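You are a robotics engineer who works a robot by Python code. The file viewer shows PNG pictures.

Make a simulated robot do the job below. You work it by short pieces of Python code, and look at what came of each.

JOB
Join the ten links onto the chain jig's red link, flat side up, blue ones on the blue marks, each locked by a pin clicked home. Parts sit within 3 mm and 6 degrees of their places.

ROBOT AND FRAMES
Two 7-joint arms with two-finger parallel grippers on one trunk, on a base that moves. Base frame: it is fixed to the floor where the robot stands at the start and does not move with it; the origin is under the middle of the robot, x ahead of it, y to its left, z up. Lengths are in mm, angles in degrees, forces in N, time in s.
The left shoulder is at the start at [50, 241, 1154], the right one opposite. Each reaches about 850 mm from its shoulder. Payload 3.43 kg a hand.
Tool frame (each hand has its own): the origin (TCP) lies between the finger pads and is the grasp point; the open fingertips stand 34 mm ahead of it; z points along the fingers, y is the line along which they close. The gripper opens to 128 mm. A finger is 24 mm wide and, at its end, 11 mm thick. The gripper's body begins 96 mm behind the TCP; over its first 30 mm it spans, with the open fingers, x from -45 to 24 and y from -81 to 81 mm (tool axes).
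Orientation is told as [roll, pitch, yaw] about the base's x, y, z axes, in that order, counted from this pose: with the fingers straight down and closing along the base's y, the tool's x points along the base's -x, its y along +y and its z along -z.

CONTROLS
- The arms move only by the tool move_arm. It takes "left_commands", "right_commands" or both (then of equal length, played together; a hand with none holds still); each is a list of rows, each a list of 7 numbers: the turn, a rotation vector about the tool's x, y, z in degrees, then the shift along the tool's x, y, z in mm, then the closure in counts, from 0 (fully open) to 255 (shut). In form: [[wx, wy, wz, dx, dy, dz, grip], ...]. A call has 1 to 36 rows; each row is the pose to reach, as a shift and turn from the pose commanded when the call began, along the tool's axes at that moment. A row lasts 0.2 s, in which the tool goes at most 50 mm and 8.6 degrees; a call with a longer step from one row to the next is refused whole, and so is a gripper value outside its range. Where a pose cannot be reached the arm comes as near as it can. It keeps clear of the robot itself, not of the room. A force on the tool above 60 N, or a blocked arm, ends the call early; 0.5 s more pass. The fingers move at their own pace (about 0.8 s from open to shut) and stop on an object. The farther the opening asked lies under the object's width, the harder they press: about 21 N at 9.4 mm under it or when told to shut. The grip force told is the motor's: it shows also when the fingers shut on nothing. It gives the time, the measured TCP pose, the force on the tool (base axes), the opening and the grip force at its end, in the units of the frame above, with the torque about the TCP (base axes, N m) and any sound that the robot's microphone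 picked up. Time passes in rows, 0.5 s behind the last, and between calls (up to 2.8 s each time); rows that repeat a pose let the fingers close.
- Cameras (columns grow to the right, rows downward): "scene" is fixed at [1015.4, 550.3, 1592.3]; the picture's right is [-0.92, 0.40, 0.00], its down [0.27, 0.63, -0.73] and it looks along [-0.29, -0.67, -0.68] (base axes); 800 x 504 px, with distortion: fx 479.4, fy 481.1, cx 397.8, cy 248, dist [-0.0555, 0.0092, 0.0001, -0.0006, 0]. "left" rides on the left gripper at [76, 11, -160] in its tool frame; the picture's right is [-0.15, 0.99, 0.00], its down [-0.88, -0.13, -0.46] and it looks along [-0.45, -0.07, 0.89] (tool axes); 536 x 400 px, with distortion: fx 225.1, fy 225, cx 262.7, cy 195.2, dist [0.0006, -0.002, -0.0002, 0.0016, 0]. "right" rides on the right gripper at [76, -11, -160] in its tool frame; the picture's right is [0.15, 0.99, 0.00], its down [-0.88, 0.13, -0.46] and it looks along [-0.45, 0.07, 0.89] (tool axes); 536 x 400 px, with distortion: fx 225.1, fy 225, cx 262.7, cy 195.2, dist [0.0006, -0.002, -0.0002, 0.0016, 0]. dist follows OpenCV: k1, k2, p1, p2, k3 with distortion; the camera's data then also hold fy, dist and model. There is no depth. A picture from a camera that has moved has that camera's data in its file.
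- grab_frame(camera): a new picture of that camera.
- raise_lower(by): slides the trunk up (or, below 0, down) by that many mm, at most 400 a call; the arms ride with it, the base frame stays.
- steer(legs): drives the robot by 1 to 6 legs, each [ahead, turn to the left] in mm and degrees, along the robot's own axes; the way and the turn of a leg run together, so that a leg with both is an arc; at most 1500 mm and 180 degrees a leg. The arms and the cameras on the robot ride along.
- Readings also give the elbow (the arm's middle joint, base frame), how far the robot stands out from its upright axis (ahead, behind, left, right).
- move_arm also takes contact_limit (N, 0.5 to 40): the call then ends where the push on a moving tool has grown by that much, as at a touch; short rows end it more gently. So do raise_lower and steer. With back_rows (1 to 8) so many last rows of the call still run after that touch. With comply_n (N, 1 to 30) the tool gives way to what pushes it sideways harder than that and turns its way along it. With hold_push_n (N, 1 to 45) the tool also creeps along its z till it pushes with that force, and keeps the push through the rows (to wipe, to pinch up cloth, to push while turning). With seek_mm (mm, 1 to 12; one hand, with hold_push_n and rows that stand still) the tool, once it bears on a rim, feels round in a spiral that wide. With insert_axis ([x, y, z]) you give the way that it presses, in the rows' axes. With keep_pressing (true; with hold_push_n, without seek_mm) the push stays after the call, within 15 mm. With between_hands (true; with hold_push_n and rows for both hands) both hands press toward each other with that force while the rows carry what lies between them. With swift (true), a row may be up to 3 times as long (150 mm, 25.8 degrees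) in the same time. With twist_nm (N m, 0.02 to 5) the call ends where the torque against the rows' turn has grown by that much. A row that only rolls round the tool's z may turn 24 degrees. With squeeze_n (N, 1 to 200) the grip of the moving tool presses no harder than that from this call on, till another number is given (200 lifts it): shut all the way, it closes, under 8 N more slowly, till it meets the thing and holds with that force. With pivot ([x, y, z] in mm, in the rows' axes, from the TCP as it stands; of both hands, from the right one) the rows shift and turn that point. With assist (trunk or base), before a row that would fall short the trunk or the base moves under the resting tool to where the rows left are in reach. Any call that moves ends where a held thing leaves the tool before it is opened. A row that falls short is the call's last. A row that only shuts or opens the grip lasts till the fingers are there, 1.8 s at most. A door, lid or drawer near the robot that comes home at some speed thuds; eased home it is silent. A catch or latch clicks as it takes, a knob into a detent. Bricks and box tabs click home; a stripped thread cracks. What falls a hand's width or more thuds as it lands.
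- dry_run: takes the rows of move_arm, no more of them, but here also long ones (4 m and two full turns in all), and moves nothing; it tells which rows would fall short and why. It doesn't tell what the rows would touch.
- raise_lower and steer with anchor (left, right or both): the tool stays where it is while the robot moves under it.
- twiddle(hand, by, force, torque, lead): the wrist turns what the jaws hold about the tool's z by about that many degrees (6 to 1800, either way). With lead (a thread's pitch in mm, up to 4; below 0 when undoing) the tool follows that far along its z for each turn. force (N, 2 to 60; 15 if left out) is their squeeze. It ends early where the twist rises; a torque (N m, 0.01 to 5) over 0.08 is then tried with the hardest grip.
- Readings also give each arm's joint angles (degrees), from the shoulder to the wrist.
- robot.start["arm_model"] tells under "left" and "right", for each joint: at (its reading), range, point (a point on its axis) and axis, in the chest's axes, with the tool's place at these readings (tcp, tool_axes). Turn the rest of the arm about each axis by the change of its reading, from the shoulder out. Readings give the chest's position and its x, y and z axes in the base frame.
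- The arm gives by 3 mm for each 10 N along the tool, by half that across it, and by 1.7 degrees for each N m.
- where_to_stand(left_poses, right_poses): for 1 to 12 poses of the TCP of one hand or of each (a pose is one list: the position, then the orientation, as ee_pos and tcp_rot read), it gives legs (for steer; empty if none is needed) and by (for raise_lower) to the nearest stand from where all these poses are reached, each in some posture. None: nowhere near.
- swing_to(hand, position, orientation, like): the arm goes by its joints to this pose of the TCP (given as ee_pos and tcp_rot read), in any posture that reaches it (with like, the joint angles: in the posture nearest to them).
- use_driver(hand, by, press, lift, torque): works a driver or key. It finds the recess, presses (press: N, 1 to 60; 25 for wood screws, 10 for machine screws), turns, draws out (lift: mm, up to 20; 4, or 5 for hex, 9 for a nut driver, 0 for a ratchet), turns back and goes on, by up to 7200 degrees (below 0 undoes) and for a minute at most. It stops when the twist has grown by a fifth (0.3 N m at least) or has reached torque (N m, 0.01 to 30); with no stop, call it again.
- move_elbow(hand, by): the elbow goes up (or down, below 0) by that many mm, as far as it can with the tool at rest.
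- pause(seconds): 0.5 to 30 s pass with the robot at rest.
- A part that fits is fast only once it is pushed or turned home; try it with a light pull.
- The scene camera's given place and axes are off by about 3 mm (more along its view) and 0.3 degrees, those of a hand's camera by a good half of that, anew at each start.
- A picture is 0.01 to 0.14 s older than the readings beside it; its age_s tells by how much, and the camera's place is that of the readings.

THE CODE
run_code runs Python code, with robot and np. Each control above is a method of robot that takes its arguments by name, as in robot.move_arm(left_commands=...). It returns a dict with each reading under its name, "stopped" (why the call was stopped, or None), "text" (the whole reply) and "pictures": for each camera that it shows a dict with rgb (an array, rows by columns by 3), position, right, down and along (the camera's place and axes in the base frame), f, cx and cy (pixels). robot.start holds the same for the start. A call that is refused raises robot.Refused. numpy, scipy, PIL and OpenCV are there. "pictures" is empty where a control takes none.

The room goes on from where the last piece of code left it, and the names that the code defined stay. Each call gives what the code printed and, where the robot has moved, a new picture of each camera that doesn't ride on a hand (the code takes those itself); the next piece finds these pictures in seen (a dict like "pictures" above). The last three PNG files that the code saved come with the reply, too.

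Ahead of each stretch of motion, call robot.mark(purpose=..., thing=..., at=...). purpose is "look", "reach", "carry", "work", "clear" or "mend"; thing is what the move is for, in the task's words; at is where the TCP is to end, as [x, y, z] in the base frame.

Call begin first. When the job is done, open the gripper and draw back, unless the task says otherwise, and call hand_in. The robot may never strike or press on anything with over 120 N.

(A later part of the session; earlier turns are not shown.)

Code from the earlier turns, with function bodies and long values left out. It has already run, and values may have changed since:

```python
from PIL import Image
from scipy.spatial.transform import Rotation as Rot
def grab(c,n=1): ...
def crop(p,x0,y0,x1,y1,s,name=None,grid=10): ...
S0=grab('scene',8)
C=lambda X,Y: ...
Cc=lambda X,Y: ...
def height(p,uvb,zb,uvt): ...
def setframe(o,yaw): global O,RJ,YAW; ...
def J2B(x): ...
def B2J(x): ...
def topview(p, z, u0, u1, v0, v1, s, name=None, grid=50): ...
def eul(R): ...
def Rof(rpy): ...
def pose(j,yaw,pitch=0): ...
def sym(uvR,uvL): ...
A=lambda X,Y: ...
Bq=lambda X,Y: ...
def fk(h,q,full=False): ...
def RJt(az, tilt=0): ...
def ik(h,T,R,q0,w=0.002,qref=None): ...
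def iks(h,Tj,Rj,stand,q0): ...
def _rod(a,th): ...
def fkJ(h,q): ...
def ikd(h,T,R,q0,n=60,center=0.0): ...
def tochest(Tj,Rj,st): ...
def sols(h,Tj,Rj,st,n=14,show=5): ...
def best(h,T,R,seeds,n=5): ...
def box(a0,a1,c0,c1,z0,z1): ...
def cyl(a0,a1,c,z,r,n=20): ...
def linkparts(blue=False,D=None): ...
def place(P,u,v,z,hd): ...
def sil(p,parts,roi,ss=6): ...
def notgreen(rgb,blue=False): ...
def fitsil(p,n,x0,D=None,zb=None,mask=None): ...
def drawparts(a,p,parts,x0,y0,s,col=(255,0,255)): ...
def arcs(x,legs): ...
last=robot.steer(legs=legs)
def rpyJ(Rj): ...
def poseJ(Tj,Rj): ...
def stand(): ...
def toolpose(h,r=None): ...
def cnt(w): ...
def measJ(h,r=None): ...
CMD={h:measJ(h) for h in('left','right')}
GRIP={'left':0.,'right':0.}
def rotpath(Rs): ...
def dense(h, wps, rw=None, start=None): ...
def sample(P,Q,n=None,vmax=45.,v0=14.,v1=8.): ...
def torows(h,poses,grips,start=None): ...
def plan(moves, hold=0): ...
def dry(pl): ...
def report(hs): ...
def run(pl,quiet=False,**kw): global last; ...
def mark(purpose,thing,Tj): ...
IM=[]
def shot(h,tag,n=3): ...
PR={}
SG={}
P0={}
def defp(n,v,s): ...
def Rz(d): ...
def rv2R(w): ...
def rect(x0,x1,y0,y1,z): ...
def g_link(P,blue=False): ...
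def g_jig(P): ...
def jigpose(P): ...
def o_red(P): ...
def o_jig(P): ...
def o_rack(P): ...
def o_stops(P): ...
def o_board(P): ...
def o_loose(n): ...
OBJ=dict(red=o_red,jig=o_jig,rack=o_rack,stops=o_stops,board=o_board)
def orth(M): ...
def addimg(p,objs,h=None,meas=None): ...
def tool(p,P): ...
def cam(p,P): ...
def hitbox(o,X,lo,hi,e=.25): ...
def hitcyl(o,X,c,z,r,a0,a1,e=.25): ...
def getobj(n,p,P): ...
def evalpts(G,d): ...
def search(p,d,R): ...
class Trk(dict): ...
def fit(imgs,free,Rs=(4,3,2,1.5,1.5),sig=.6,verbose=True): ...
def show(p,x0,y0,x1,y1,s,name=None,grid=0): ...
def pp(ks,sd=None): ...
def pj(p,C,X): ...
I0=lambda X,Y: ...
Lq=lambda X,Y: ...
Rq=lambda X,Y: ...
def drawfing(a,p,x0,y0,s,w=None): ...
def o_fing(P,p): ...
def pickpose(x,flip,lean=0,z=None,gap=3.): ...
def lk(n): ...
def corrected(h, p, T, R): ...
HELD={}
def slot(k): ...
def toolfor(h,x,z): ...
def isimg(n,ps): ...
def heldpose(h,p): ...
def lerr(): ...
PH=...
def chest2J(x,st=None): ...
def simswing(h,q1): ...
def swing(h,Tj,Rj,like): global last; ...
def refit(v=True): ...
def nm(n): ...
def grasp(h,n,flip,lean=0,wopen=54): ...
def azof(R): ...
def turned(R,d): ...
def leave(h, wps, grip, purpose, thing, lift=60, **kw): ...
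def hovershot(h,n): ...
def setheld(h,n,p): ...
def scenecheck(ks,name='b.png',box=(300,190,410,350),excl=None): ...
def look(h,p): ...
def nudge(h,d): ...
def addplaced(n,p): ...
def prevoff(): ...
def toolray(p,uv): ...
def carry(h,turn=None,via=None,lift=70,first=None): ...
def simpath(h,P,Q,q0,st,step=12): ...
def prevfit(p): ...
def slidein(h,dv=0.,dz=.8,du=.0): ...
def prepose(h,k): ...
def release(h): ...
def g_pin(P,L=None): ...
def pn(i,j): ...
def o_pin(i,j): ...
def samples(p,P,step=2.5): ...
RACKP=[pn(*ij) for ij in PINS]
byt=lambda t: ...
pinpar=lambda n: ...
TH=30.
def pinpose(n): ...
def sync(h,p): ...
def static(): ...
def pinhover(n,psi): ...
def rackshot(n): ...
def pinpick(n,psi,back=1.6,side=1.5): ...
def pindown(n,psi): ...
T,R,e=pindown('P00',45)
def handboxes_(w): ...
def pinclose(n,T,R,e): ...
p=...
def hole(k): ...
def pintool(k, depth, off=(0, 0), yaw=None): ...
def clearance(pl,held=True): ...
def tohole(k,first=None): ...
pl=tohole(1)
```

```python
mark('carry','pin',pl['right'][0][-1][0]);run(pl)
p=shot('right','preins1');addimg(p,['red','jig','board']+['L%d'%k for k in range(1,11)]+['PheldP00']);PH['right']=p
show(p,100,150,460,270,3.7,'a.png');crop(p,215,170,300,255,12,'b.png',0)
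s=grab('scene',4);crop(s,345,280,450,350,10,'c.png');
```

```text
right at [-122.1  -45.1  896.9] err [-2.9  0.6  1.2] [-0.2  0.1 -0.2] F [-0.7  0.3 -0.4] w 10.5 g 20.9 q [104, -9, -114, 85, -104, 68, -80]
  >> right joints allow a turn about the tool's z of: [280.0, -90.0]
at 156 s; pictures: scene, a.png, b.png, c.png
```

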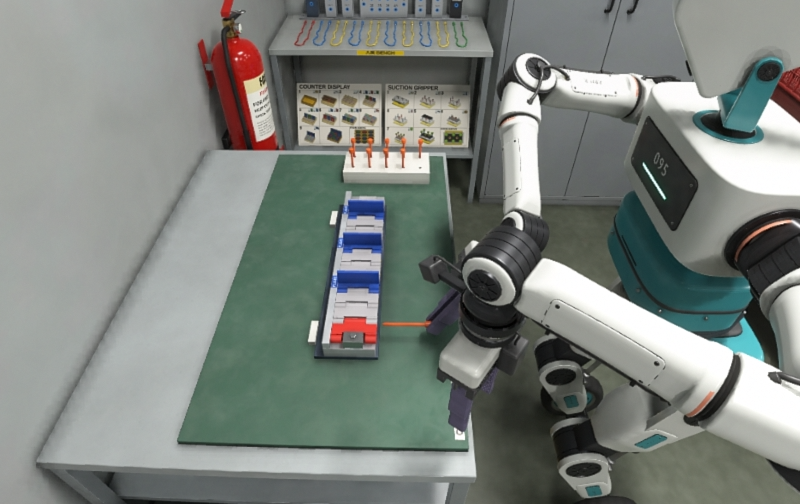

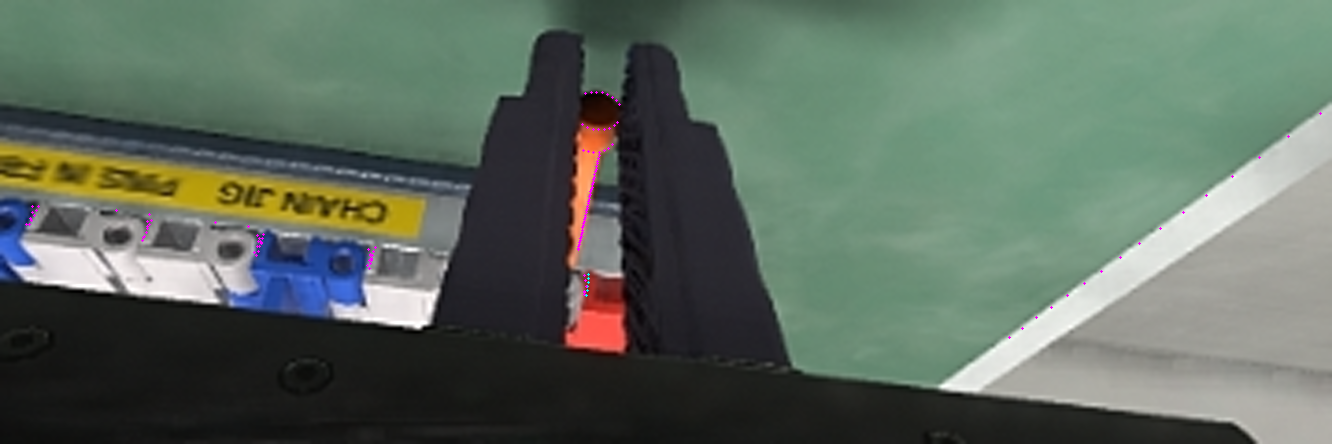

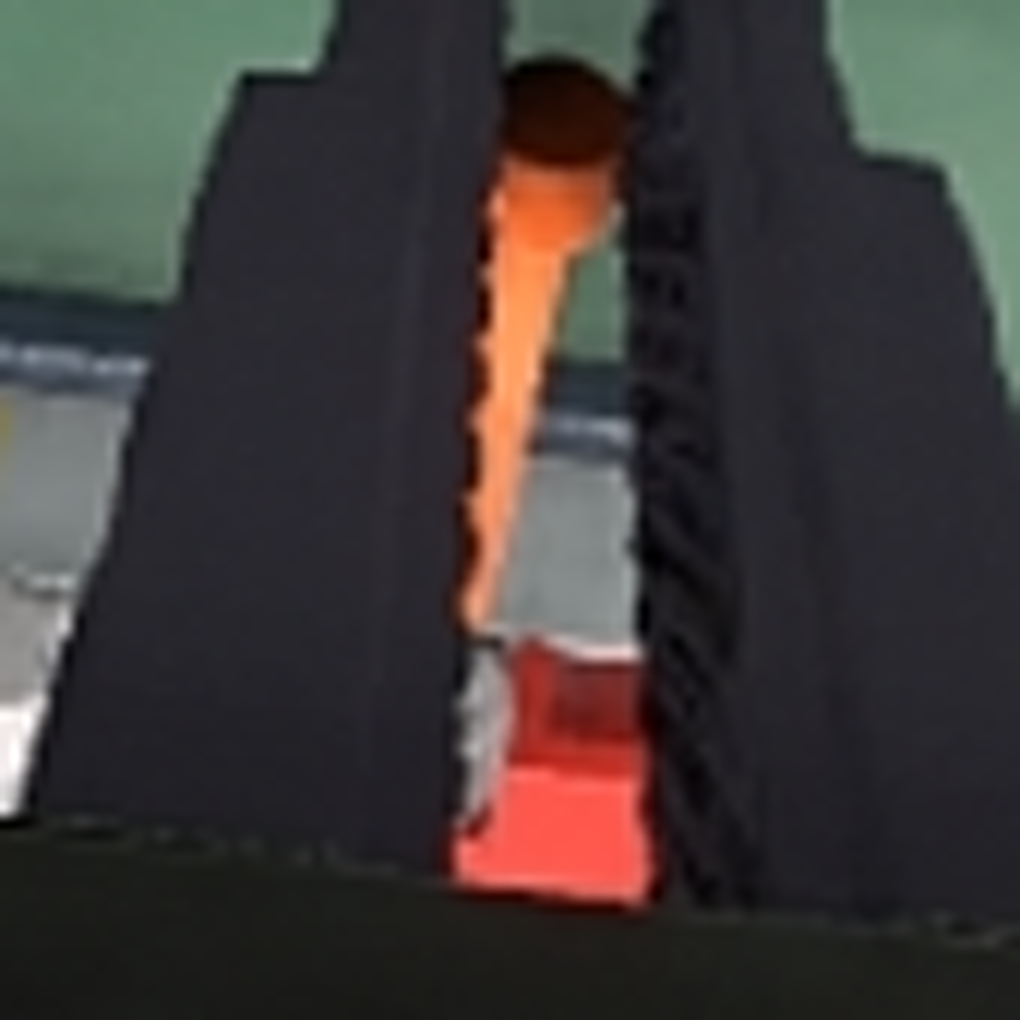

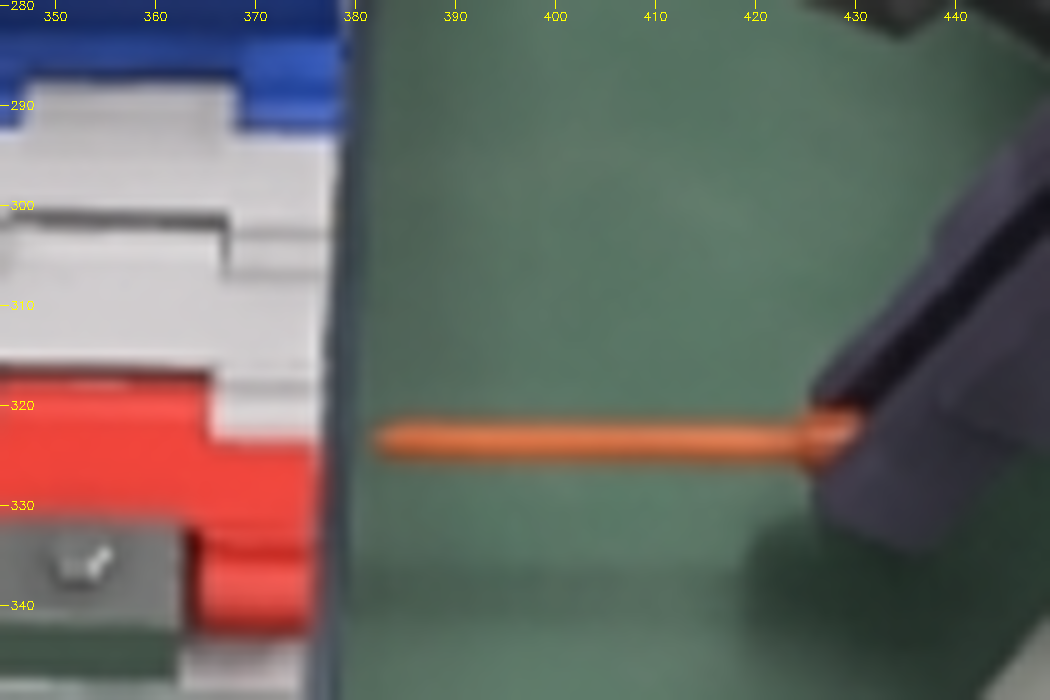

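```python
defp('rh',4.6,1)
_gl=g_link
def g_link(P,blue=False):
    E,Cy,Bx=_gl(P,blue);W,wo,b,H=P['W'],P['wo'],P['b'],P['H']
    return E+[((s*b/2,W/2,0),(s*b/2,W/2,1)) for s in()],Cy+[(P['p']/2,P['r'],P['rh'],W/2-wo,W/2,0)],Bx
def handboxes_(w):
    B=[((-50,-100,-140),(24.5,100,-96))]
    for s in(-1,1):
        for t,z1,z0,xx in((12.5,35.5,-12,13),(18,-8,-100,13)):
            lo,hi=sorted((s*(w/2-(1.5 if w>30 else -.4)),s*(w/2+t)));B.append(((-xx,lo,z0),(xx,hi,z1)))
    return B
_hb=handboxes=handboxes_
def g_pin(P,L=None): return [],[(0,0,P['ph'],-P['hl'],0,0),(0,0,P['ps'],1.5,P['Ls']-4 if L is None else L,0)],[]
def pinfit(k,p,s=None,links=True):
    n=HELD['right'][0];ims=[p]
    if s is not None:
        OBJ['Ptmp']=lambda P:OBJ['Pheld'+n](P,p);addimg(s,['Ptmp'],'scene');ims.append(s)
    fr={'L%d%s'%(j,c) for j in range(1,11) for c in 'uv'} if links else set()
    for j in range(1,11):
        for c,sg in(('u',.5),('v',.7)): P0['L%d%s'%(j,c)]=PR['L%d%s'%(j,c)];SG['L%d%s'%(j,c)]=sg
    sd=fit(ims,lambda q:isimg(q,[p]) or q.startswith('PH'+n) or q in fr or q=='rh',Rs=(2.5,2,1.5,1.5));pp(['PH'+n+c for c in 'xyzpw']+['rh'],sd);return tipoff(k,p)
def tipoff(k,p):
    G,(R,t)=OBJ['Pheld'+HELD['right'][0]](PR,p);tip=t+R[:,1]*PR['Ls'];o=tip-hole(k);print('tip-hole',o.round(2),'pin dir deg (v,z)',np.degrees(R[1:,1]).round(2));return o
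pinfit(1,p,s);lerr();pp([p['id']+str(i) for i in range(6)])
show(p,60,170,300,255,5.5,'a.png');s['objs']=['Ptmp','red','L1','L2'];show(s,345,290,450,345,10,'c.png');
```

```text
n 319 medres 0.19
PHP00x=0.02(0.16) PHP00y=0.04(0.37) PHP00z=0.16(0.30) PHP00p=-0.07(0.55) PHP00w=-0.50(0.25) rh=4.89(0.16)
tip-hole [-11.95   0.36  -0.11] pin dir deg (v,z) [ 0.45 -0.19]
L1 [-0.38  1.2  -0.1 ]; L2 [-0.07  0.91 -0.4 ]; L3 [0.13 2.05 0.39]; L4 [ 0.32  2.47 -0.13]; L5 [-0.04  3.45 -0.05]; L6 [-0.13  3.93 -0.01]; L7 [-0.02  4.8  -0.01]; L8 [-0.06  5.51 -0.01]; L9 [-0.48  6.58 -0.44]; L10 [-0.2   6.59 -0.01]; 
i60_0=-0.82 i60_1=0.86 i60_2=-0.43 i60_3=0.07 i60_4=0.03 i60_5=0.05
at 156 s; pictures: a.png, c.png
```

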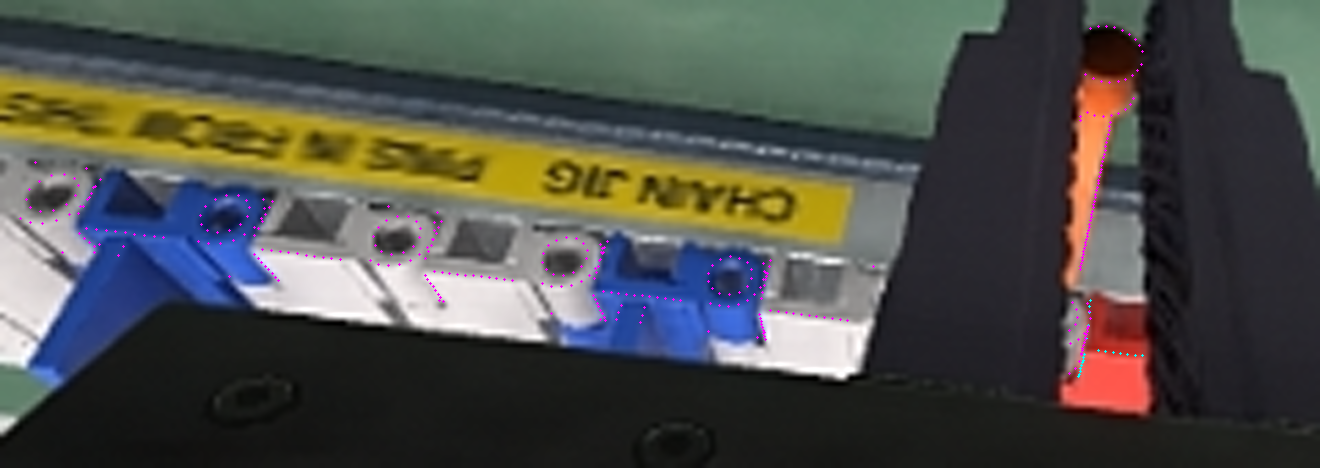

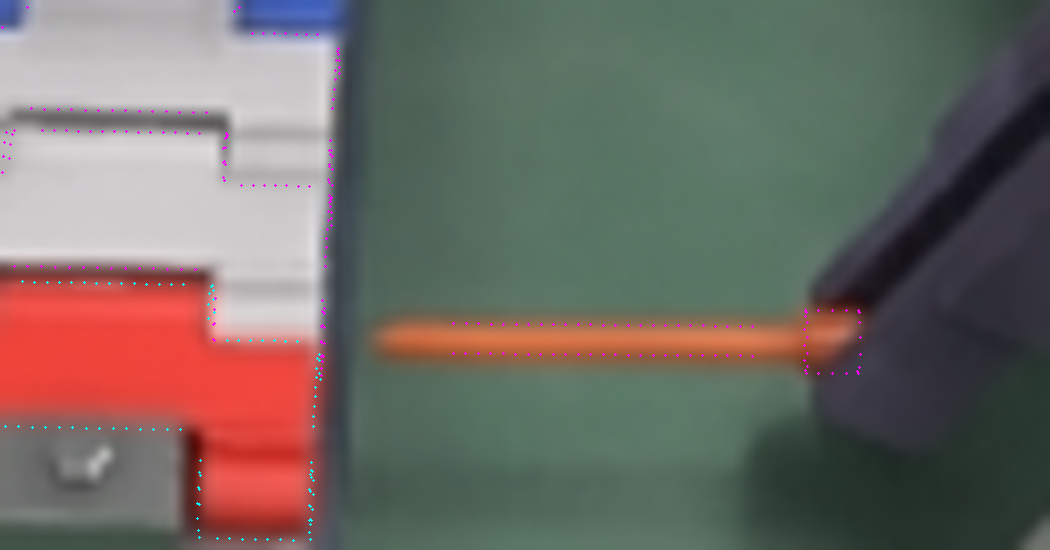

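```python
PR['Ls']=P0['Ls']=80.
def depthnow(k):
    T,R=measJ('right');a,b=HELD['right'][1](PR);return (T+R@(b+a[:,1]*PR['Ls'])-hole(k))
def feed(k,depths,limit,off=(-.4,0),**kw):
    ps=[pintool(k,d,off) for d in depths];mark('work','pin',ps[-1][0])
    run({'right':(ps,[255.]*len(ps))},contact_limit=limit,**kw);print('tip depth',depthnow(k).round(1),'M',(RJ.T@np.array(last['right_moment'])).round(2))
sync('right',p)
feed(1,[-6,-2,2,6,11,16,21,26,31],7)
s=grab('scene',4);crop(s,345,280,450,350,8,'c.png');
```

```text
right at [-80.6 -44.6 896.2] err [1.2 0.4 0.3] [ 0.  -0.3 -0.1] F [ 0.3 -0.4  0.1] w 10.5 g 21.2 q [102, -10, -114, 76, -103, 66, -88]
  >> right joints allow a turn about the tool's z of: [290.0, -80.0]
tip depth [32.3 -0.1  0.9] M [-0.   -0.02 -0.01]
at 159 s; pictures: scene, c.png
```

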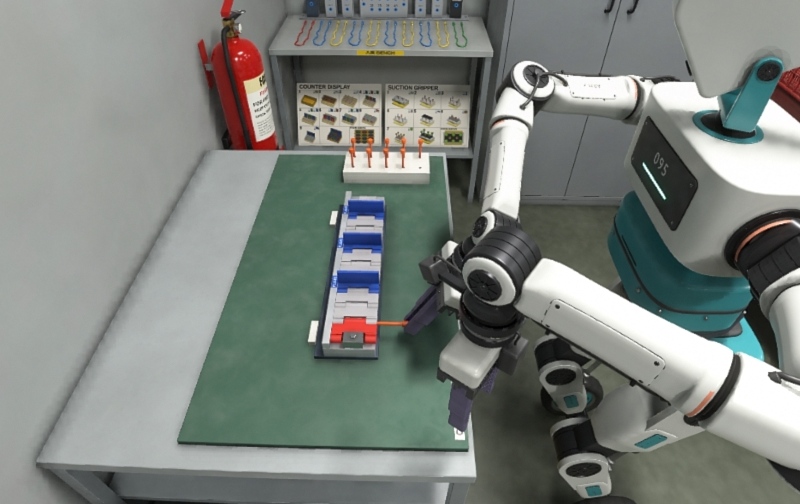

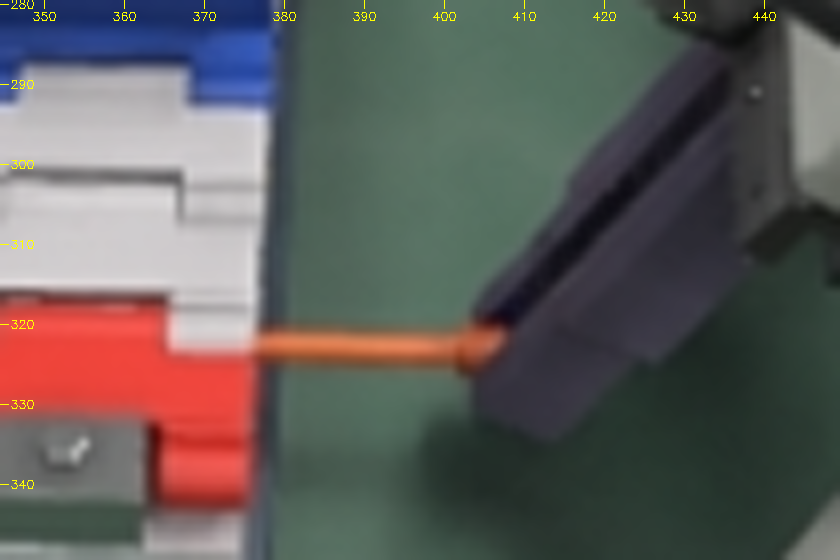

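```python
feed(1,[36,41,46,51,56,60,64,68,71,74,76,78],7)
s=grab('scene',4);crop(s,345,290,420,345,10,'c.png');
```

```text
STOP stopped in row 4 (right hand): the force on the tool changed by as much as was asked; the commanded pose now lies on the row's line, as far along as the tool got
right at [-70.8 -43.6 896. ] err [0. 0. 0.] [0. 0. 0.] F [ 0.3 -0.5  1.3] w 10.5 g 21.2 q [101, -10, -114, 73, -102, 66, -90]
  >> right joints allow a turn about the tool's z of: [290.0, -80.0] | stopped in row 4 (right hand): the force on the tool changed by as much as was asked; the commanded pose now lies on the row's line, as far along as the tool got
tip depth [42.   0.8  0.3] M [-0.   -0.07  0.  ]
at 160 s; pictures: scene, c.png
```

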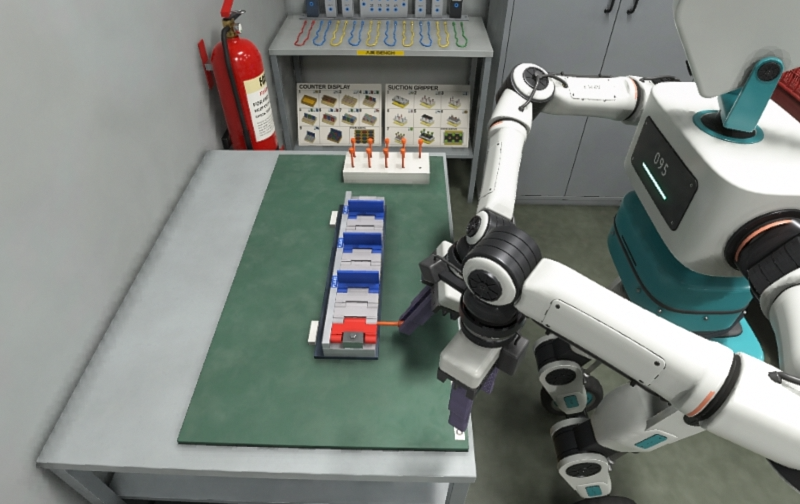

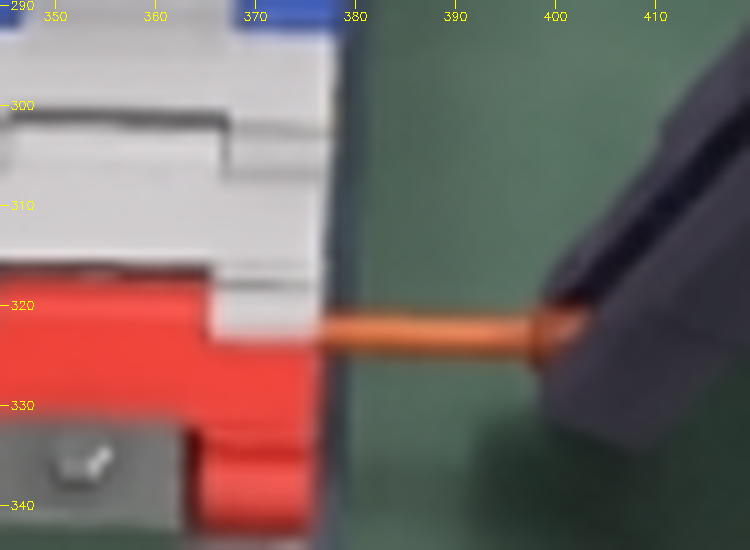

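```python
def inshot(k,tag='ins',scene=True):
    n=HELD['right'][0];p=shot('right',tag+str(k));addimg(p,['red','jig','board']+['L%d'%j for j in range(1,11)]+['Pheld'+n]);PH['right']=p
    o=pinfit(k,p,grab('scene',4) if scene else None,links=True);return p,o
p,o=inshot(1);sync('right',p)
feed(1,[46,51,56,60,64,68,71,74,76,78],12)
s=grab('scene',4);crop(s,345,290,420,345,10,'c.png');
```

```text
n 520 medres 0.18
PHP00x=-0.07(0.16) PHP00y=-0.04(0.35) PHP00z=-0.00(0.29) PHP00p=-2.13(0.69) PHP00w=0.12(0.38) rh=4.85(0.12)
tip-hole [40.43 -0.16  2.9 ] pin dir deg (v,z) [-0.59  2.14]
STOP stopped in row 3 (right hand): the force on the tool changed by as much as was asked; the commanded pose now lies on the row's line, as far along as the tool got
right at [-68.5 -45.3 896.9] err [0. 0. 0.] [0. 0. 0.] F [-1.3  0.5  0.4] w 10.5 g 20.4 q [100, -9, -113, 71, -100, 66, -95]
  >> right joints allow a turn about the tool's z of: [290.0, -70.0] | stopped in row 3 (right hand): the force on the tool changed by as much as was asked; the commanded pose now lies on the row's line, as far along as the tool got
tip depth [43.   0.7 -0.5] M [-0.01  0.02  0.06]
at 161 s; pictures: scene, c.png
```

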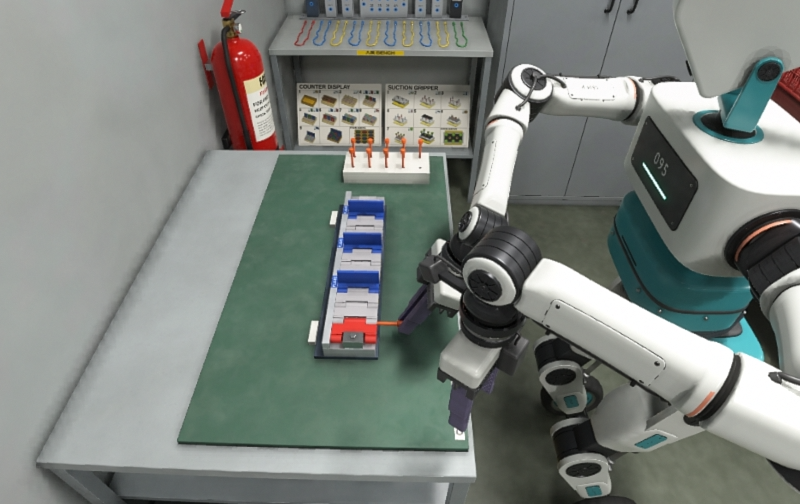

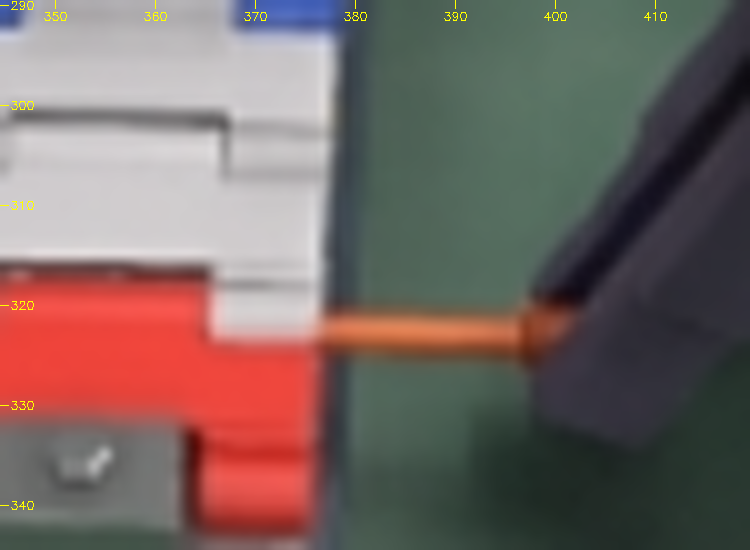

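```python
print(last['text'])
p0=[q for q in IM if q['tag']=='preins1'][0];p1=PH['right']
p=shot('right','stuck');addimg(p,['red','jig','board']+['L%d'%j for j in range(1,11)]+['PheldP00'])
Image.fromarray(np.hstack([crop(q,228,168,292,250,7,None,0) for q in(p0,p1,p)])).save('a.png')
s=grab('scene',8);Image.fromarray(np.vstack([crop(q,300,295,410,345,11,None,0) for q in(S0,s)])).save('b.png')
pl_=shot('left','leftview');crop(pl_,0,0,536,260,2.5,'c.png',50);
```

```text
clock: 161.2
left_ee_pos: [794.6, 291.7, 1029.0]
left_tcp_rot: [-0.1, -0.1, 120.4]
left_wrist_force: [0.5, 0.6, 0.8]
left_moment: [-0.04, 0.03, 0.0]
left_gripper_width: 57.8
left_grasp_force: 0.1
left_joint angles: [117.8, 56.9, -107.8, 94.8, -74.7, 94.7, 0.7]
left_elbow: [629.7, 540.8, 1238.7]
right_ee_pos: [770.2, 49.9, 896.9]
right_tcp_rot: [0.2, -26.5, -23.8]
right_wrist_force: [-1.0, 1.0, 0.4]
right_moment: [0.0, 0.02, 0.06]
right_gripper_width: 10.5
right_grasp_force: 20.4
right_joint angles: [100.2, -9.4, -112.9, 71.0, -99.6, 65.9, -94.8]
right_elbow: [478.4, -118.7, 1200.1]
right joints allow a turn about the tool's z of: [290.0, -70.0]
trunk travel left (down, up): [-326.0, 75.0]
robot x, y, heading: [231.4, 182.6, -24.1]
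stands out: [572.0, 280.0, 558.0, 299.0]
chest position: [230.2, 183.5, 1154.0]
chest axes: [[0.9124, -0.4094, 0.0002], [0.4094, 0.9124, -0.0001], [-0.0002, 0.0002, 1.0]]
stops so far: 1
stopped in row 3 (right hand): the force on the tool changed by as much as was asked; the commanded pose now lies on the row's line, as far along as the tool got
at 161 s; pictures: a.png, b.png, c.png
```

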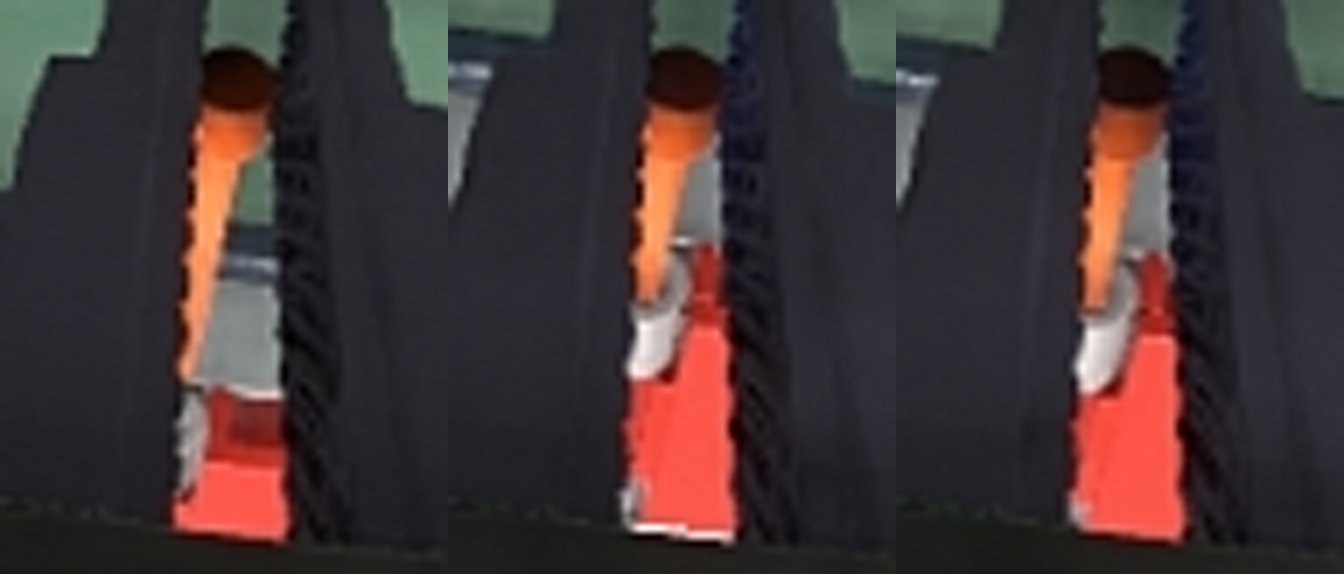

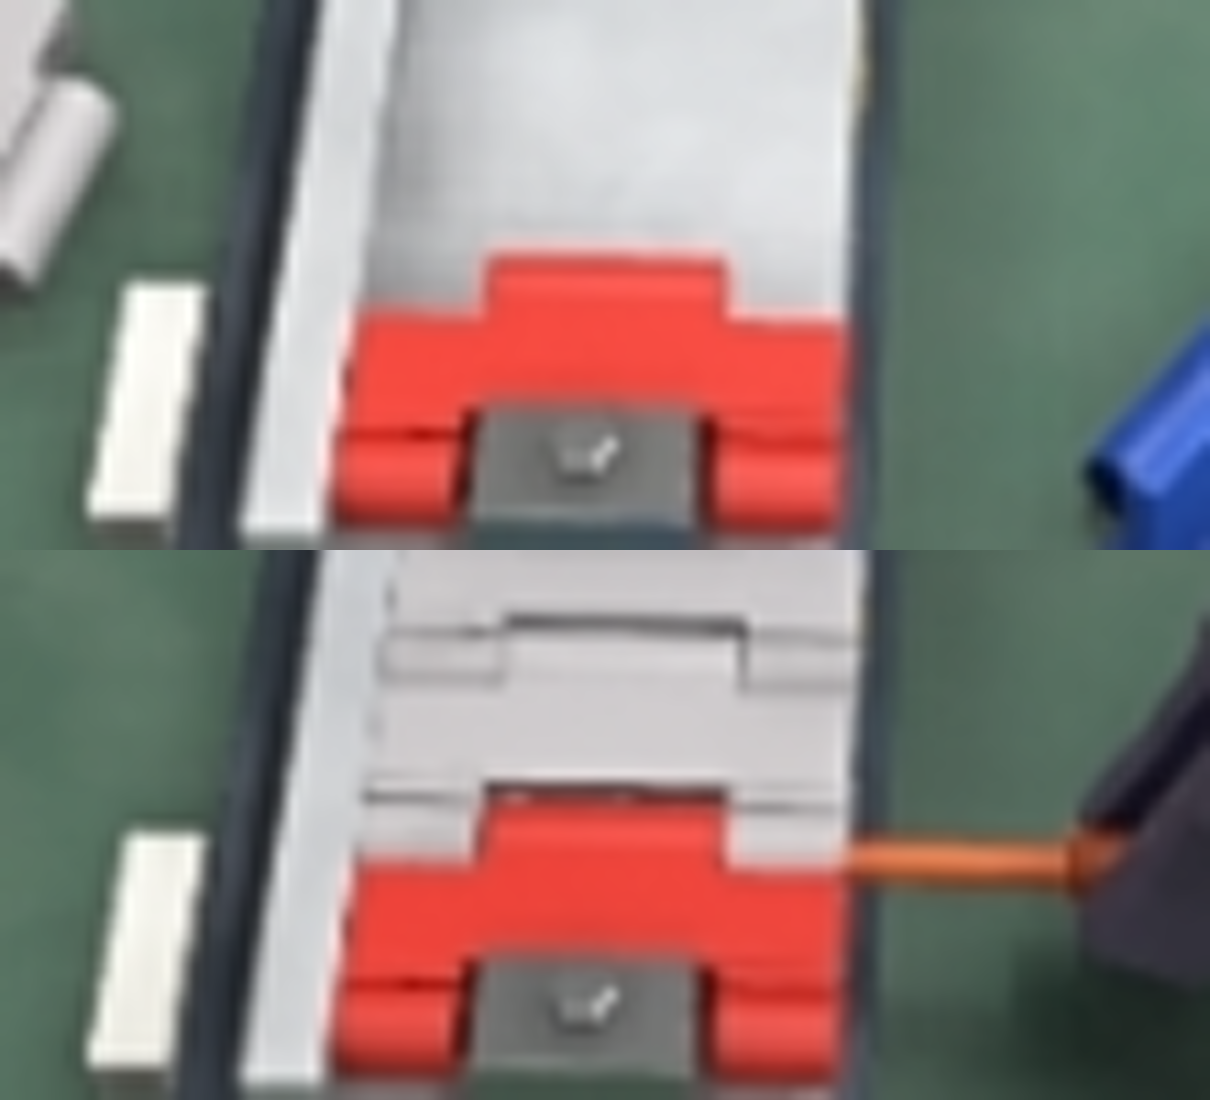

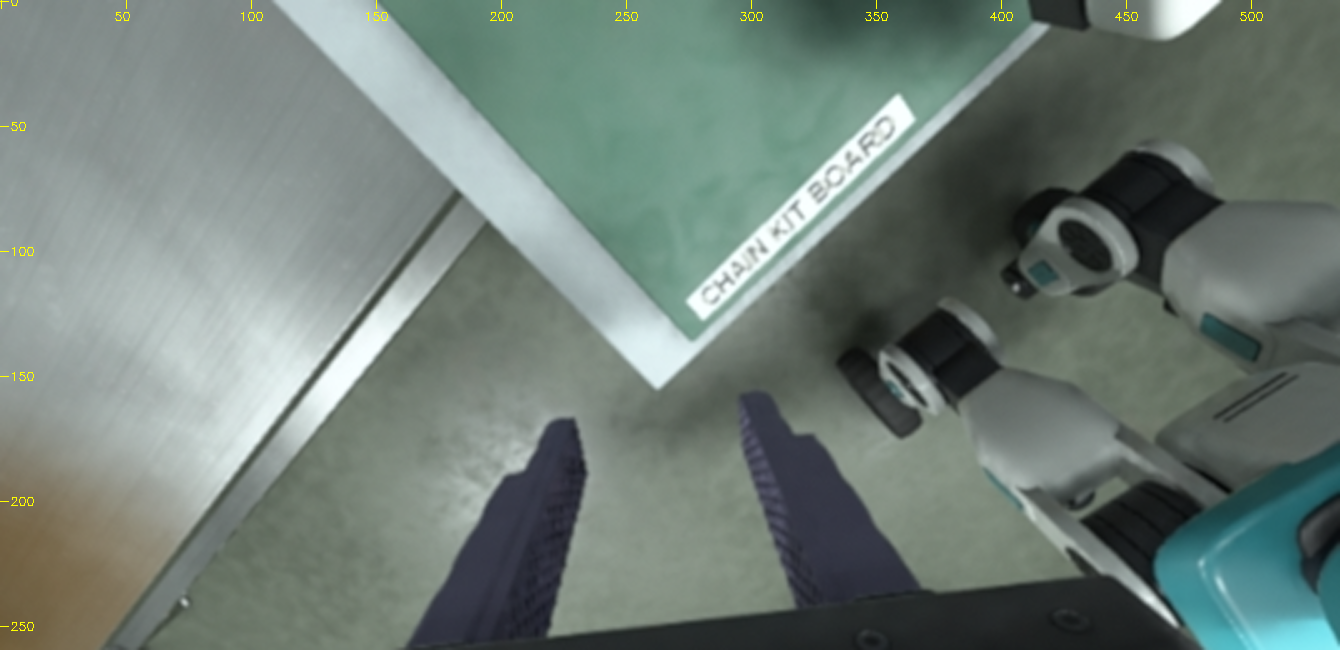

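```python
def g_pin(P,L=None): return [],[(0,0,P['ph'],-P['hl'],0,0),(0,0,P['ps'],1.5,P['Ls']-4 if L is None else L,0)],[]
for q,sc in((p1,None),(p,s)):
    for c in 'xyzpw': PR['PHP00'+c]=0
    o=pinfit(1,q,sc);G,(R,t)=OBJ['PheldP00'](PR,q);print('head-hole',(t-hole(1)).round(2),'head - red axis v',(t[1]-(slot(0)[1]-PR['p']/2)).round(2),'tool pitch',eul(tool(q,PR)[1]).round(2));lerr()
show(p,228,168,292,250,12,'a.png');
```

```text
n 487 medres 0.17
PHP00x=-0.07(0.17) PHP00y=-0.10(0.49) PHP00z=0.23(0.40) PHP00p=-0.55(1.13) PHP00w=-0.23(0.41) rh=4.85(0.12)
tip-hole [40.32  0.37  0.46] pin dir deg (v,z) [-0.23  0.56]
head-hole [-39.68   0.69  -0.33] head - red axis v 1.34 tool pitch [ -0.06 -28.96  -0.43]
L1 [-0.07  0.61 -0.1 ]; L2 [ 0.42  0.94 -0.4 ]; L3 [0.45 1.97 0.39]; L4 [ 0.56  2.3  -0.13]; L5 [ 0.38  3.2  -0.05]; L6 [ 0.    4.35 -0.01]; L7 [-0.04  5.12 -0.01]; L8 [-0.14  5.9  -0.01]; L9 [-0.61  6.52 -0.44]; L10 [-0.2   6.59 -0.01]; 
n 486 medres 0.16
PHP00x=-0.21(0.15) PHP00y=-0.20(0.37) PHP00z=-0.27(0.29) PHP00p=-3.37(0.76) PHP00w=0.34(0.38) rh=4.89(0.13)
tip-hole [41.78  0.14  0.49] pin dir deg (v,z) [0.18 0.79]
head-hole [-38.21  -0.12  -0.61] head - red axis v 0.29 tool pitch [  0.24 -26.37   0.43]
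L1 [-0.01  0.37 -0.1 ]; L2 [ 0.46  0.61 -0.4 ]; L3 [0.5  1.61 0.39]; L4 [ 0.52  2.06 -0.13]; L5 [ 0.41  2.91 -0.05]; L6 [-0.03  4.12 -0.01]; L7 [-0.02  4.89 -0.01]; L8 [-0.21  5.77 -0.01]; L9 [-0.61  6.52 -0.44]; L10 [-0.2   6.59 -0.01];
at 161 s; pictures: a.png
```

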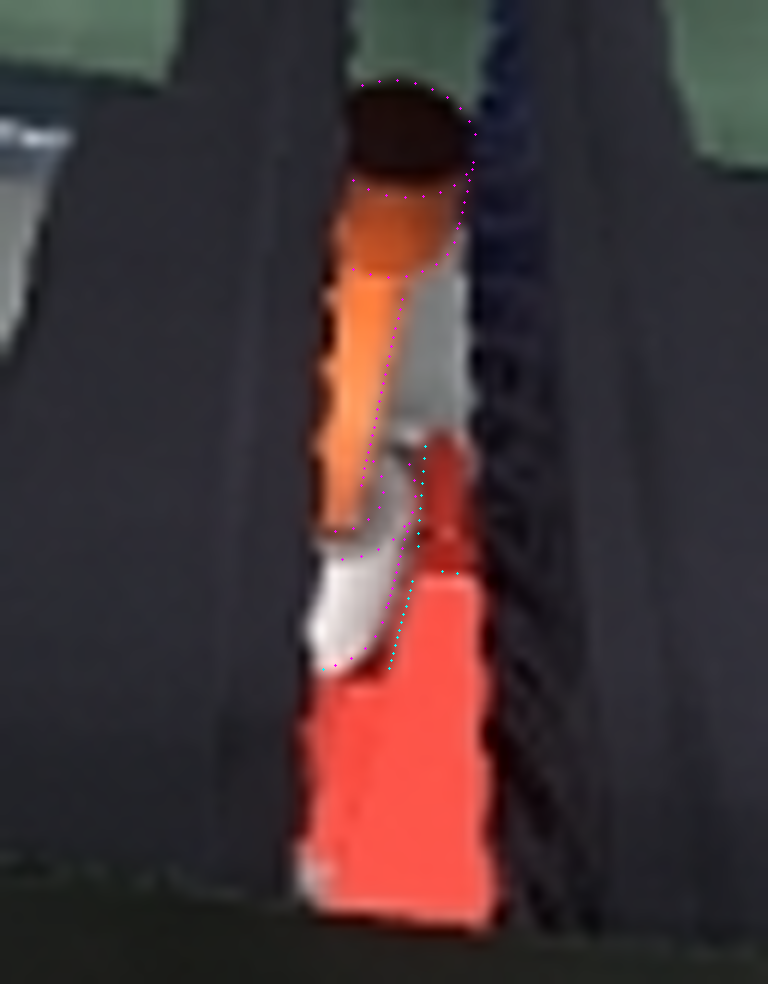

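```python
sync('right',p)
def wigglepush(k,F,rad=.7,n=8,loops=1,cen=(0,0),**kw):
    global last
    Tc,Rc=CMD['right'];ax=Rc.T@Rz(PR['jy'])[:,0];ps=[(Tc+[0,cen[0]+rad*np.sin(2*np.pi*(i+1)/n),cen[1]+rad*np.cos(2*np.pi*(i+1)/n)],Rc) for i in range(n*loops)]+[(Tc+[0,cen[0],cen[1]],Rc)]*2
    last=robot.move_arm(right_commands=torows('right',ps,[GRIP['right']]*len(ps)),hold_push_n=F,insert_axis=[float(x) for x in ax],**kw);CMD['right']=measJ('right');report(['right']);print('tip depth',depthnow(k).round(1),'clock',last['clock'])
mark('work','pin',pintool(1,80)[0])
wigglepush(1,12,cen=(-.2,.4))
s=grab('scene',4);crop(s,345,290,420,345,10,'c.png');
```

```text
right at [-64.2 -44.8 897.5] err [0. 0. 0.] [0. 0. 0.] F [-8.7  0.8 -0.8] w 10.5 g 21.2 q [100, -10, -113, 69, -99, 66, -97]
  >> right joints allow a turn about the tool's z of: [290.0, -70.0]
tip depth [46.9  1.3  1.6] clock 163.5
at 164 s; pictures: scene, c.png
```

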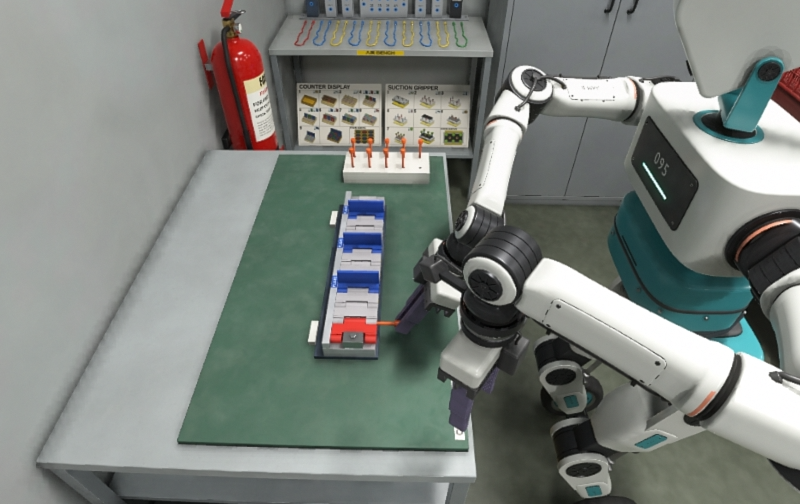

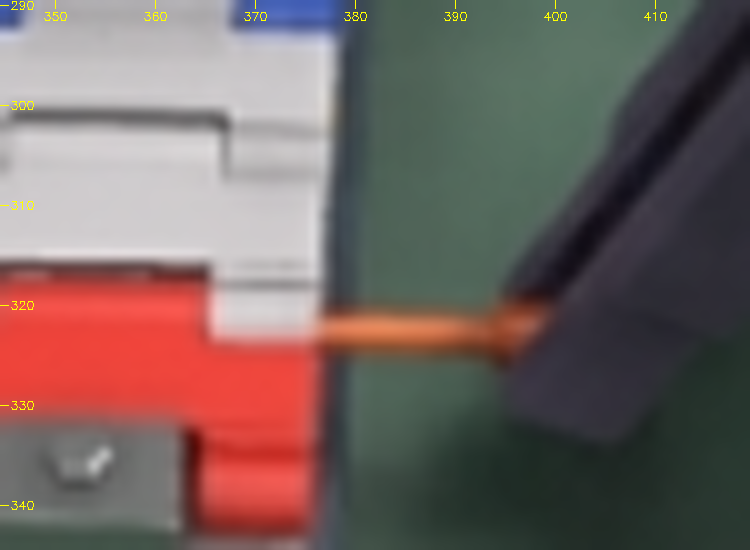

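```python
def feedrel(k,ds,limit=None,lat=(0,0),**kw):
    Tc,Rc=CMD['right'];ax=Rz(PR['jy'])[:,0];ps=[(Tc+ax*d+np.array([0,lat[0],lat[1]])*min(1,(i+1)/3),Rc) for i,d in enumerate(ds)]
    if limit: kw['contact_limit']=limit
    run({'right':(ps,[GRIP['right']]*len(ps))},**kw);print('tip depth',depthnow(k).round(1),'M',(RJ.T@np.array(last['right_moment'])).round(2))
p,o=inshot(1);G,(R,t)=OBJ['PheldP00'](PR,p);ho=t-hole(1);print(ho)
feedrel(1,[3,6.5,10,13.5,17,20.5,24,26],16)
p,o=inshot(1);show(p,228,168,292,250,7,'a.png')
s=grab('scene',4);crop(s,345,290,420,345,10,'c.png');
```

```text
n 501 medres 0.16
PHP00x=-0.20(0.15) PHP00y=-0.45(0.43) PHP00z=-0.16(0.32) PHP00p=-2.59(0.83) PHP00w=0.33(0.42) rh=4.87(0.11)
tip-hole [46.22 -0.02 -0.33] pin dir deg (v,z) [ 0.34 -0.22]
[-33.78  -0.5   -0.02]
right at [-37.1 -45.4 897.4] err [ 1.1 -0.6 -0.1] [ 0.1 -0.1 -0.1] F [-8.3  0.1  0. ] w 10.5 g 20.6 q [98, -11, -112, 62, -98, 65, -102]
  >> right joints allow a turn about the tool's z of: [280.0, -70.0]
tip depth [73.7  0.3  0.5] M [-0.    0.17 -0.07]
n 553 medres 0.19
PHP00x=-0.01(0.21) PHP00y=-0.05(0.46) PHP00z=-0.20(0.36) PHP00p=-0.50(0.96) PHP00w=0.15(0.56) rh=4.78(0.11)
tip-hole [72.35  0.42 -2.68] pin dir deg (v,z) [ 0.35 -2.15]
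at 166 s; pictures: scene, a.png, c.png
```

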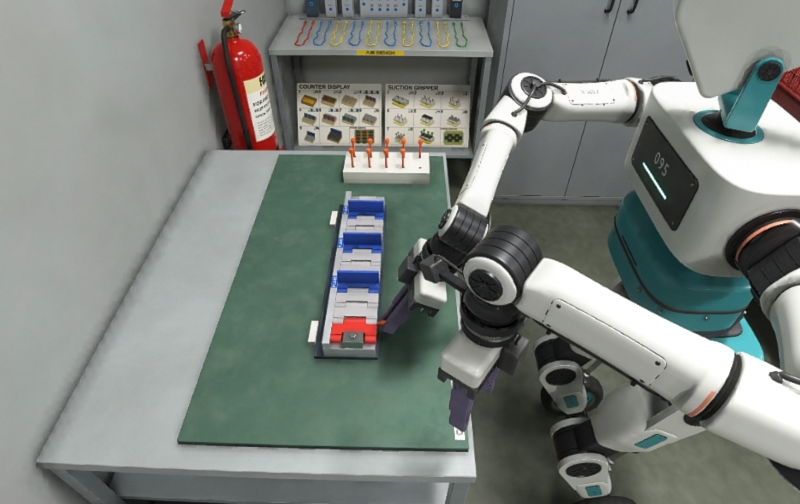

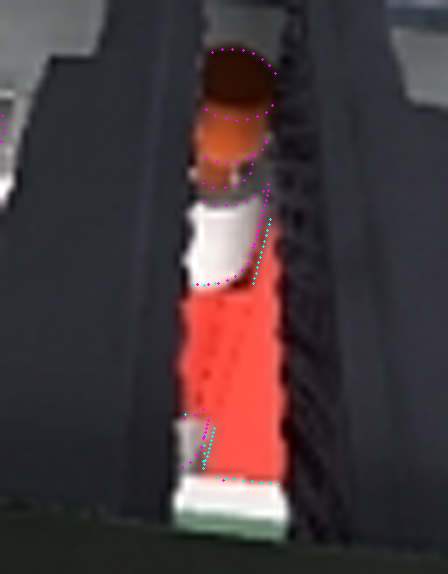

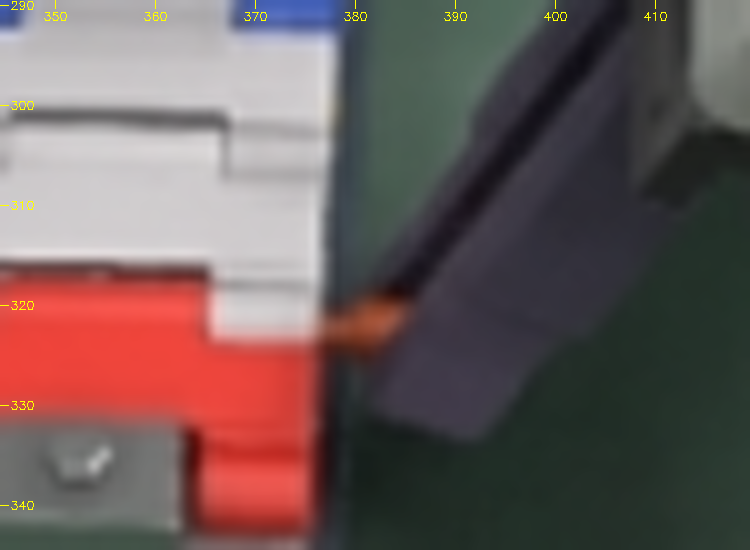

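```python
feedrel(1,[2,4,5.5,7,8,9,10],18)
p,o=inshot(1);show(p,228,168,292,250,7,'a.png')
s=grab('scene',4);crop(s,345,290,420,345,10,'c.png');
```

```text
right at [-30.4 -45.3 897.9] err [-2.2 -0.5  0.4] [-0.1  0.1 -0. ] F [-14.5  -2.4   2.2] w 10.5 g 21.2 q [97, -12, -112, 58, -97, 65, -105]
  >> right joints allow a turn about the tool's z of: [280.0, -60.0] | heard: snap
tip depth [80.4  0.8 -2.3] M [-0.06  0.29 -0.14]
n 608 medres 0.19
PHP00x=-0.05(0.19) PHP00y=0.16(0.39) PHP00z=0.28(0.33) PHP00p=-0.36(0.97) PHP00w=-0.02(0.56) rh=4.85(0.10)
tip-hole [79.17  0.67 -3.23] pin dir deg (v,z) [ 0.57 -2.49]
at 167 s; pictures: scene, a.png, c.png
```

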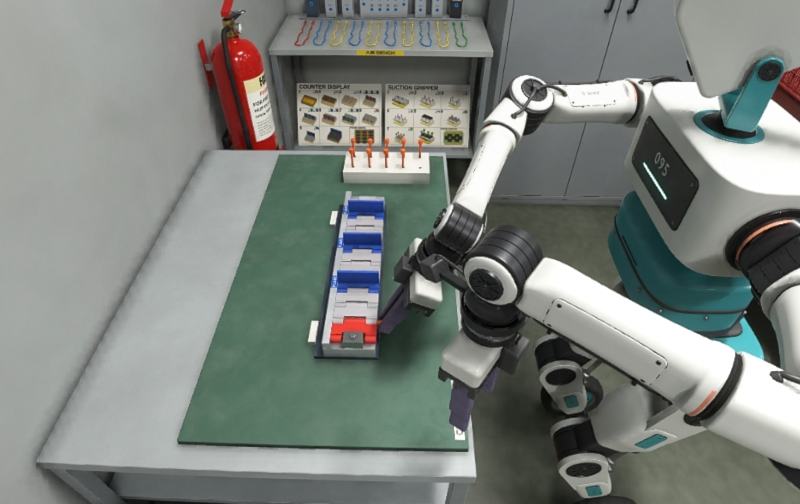

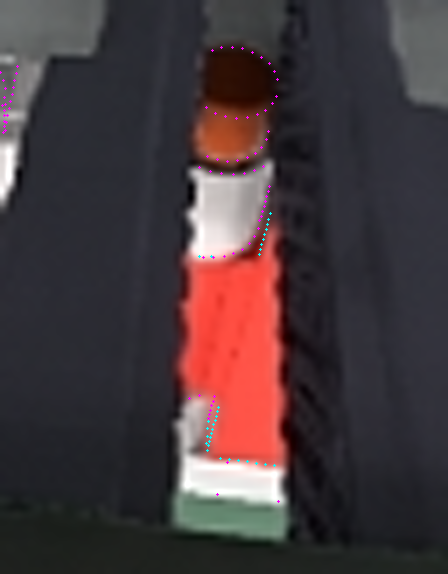

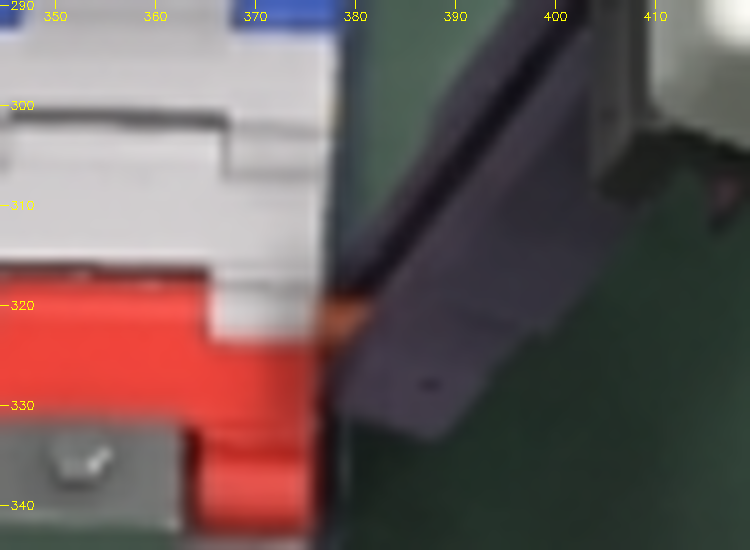

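```python
feedrel(1,[-2,-3.6,-4.6],None,lat=(-.3,.2))
p,o=inshot(1);lerr();show(p,228,168,292,250,7,'a.png');
```

```text
right at [-30.5 -45.5 897.7] err [ 2.3 -0.4  0. ] [-0.1 -0.3 -0.2] F [-6.  -0.7  0.4] w 10.5 g 20.9 q [98, -12, -112, 59, -98, 65, -104]
  >> right joints allow a turn about the tool's z of: [280.0, -60.0]
tip depth [80.3  0.3 -2.4] M [-0.01  0.2  -0.05]
n 595 medres 0.18
PHP00x=-0.06(0.19) PHP00y=0.13(0.39) PHP00z=0.27(0.32) PHP00p=-0.30(0.97) PHP00w=-0.03(0.56) rh=4.84(0.11)
tip-hole [79.12  0.69 -3.06] pin dir deg (v,z) [ 0.55 -2.3 ]
L1 [ 0.87  0.77 -0.1 ]; L2 [ 0.49  0.79 -0.4 ]; L3 [0.7  1.64 0.39]; L4 [ 0.49  2.24 -0.13]; L5 [ 0.64  2.94 -0.05]; L6 [ 0.28  3.9  -0.01]; L7 [ 0.06  4.89 -0.01]; L8 [-0.36  5.82 -0.01]; L9 [-0.61  6.52 -0.44]; L10 [-0.2   6.59 -0.01];
at 168 s; pictures: scene, a.png
```

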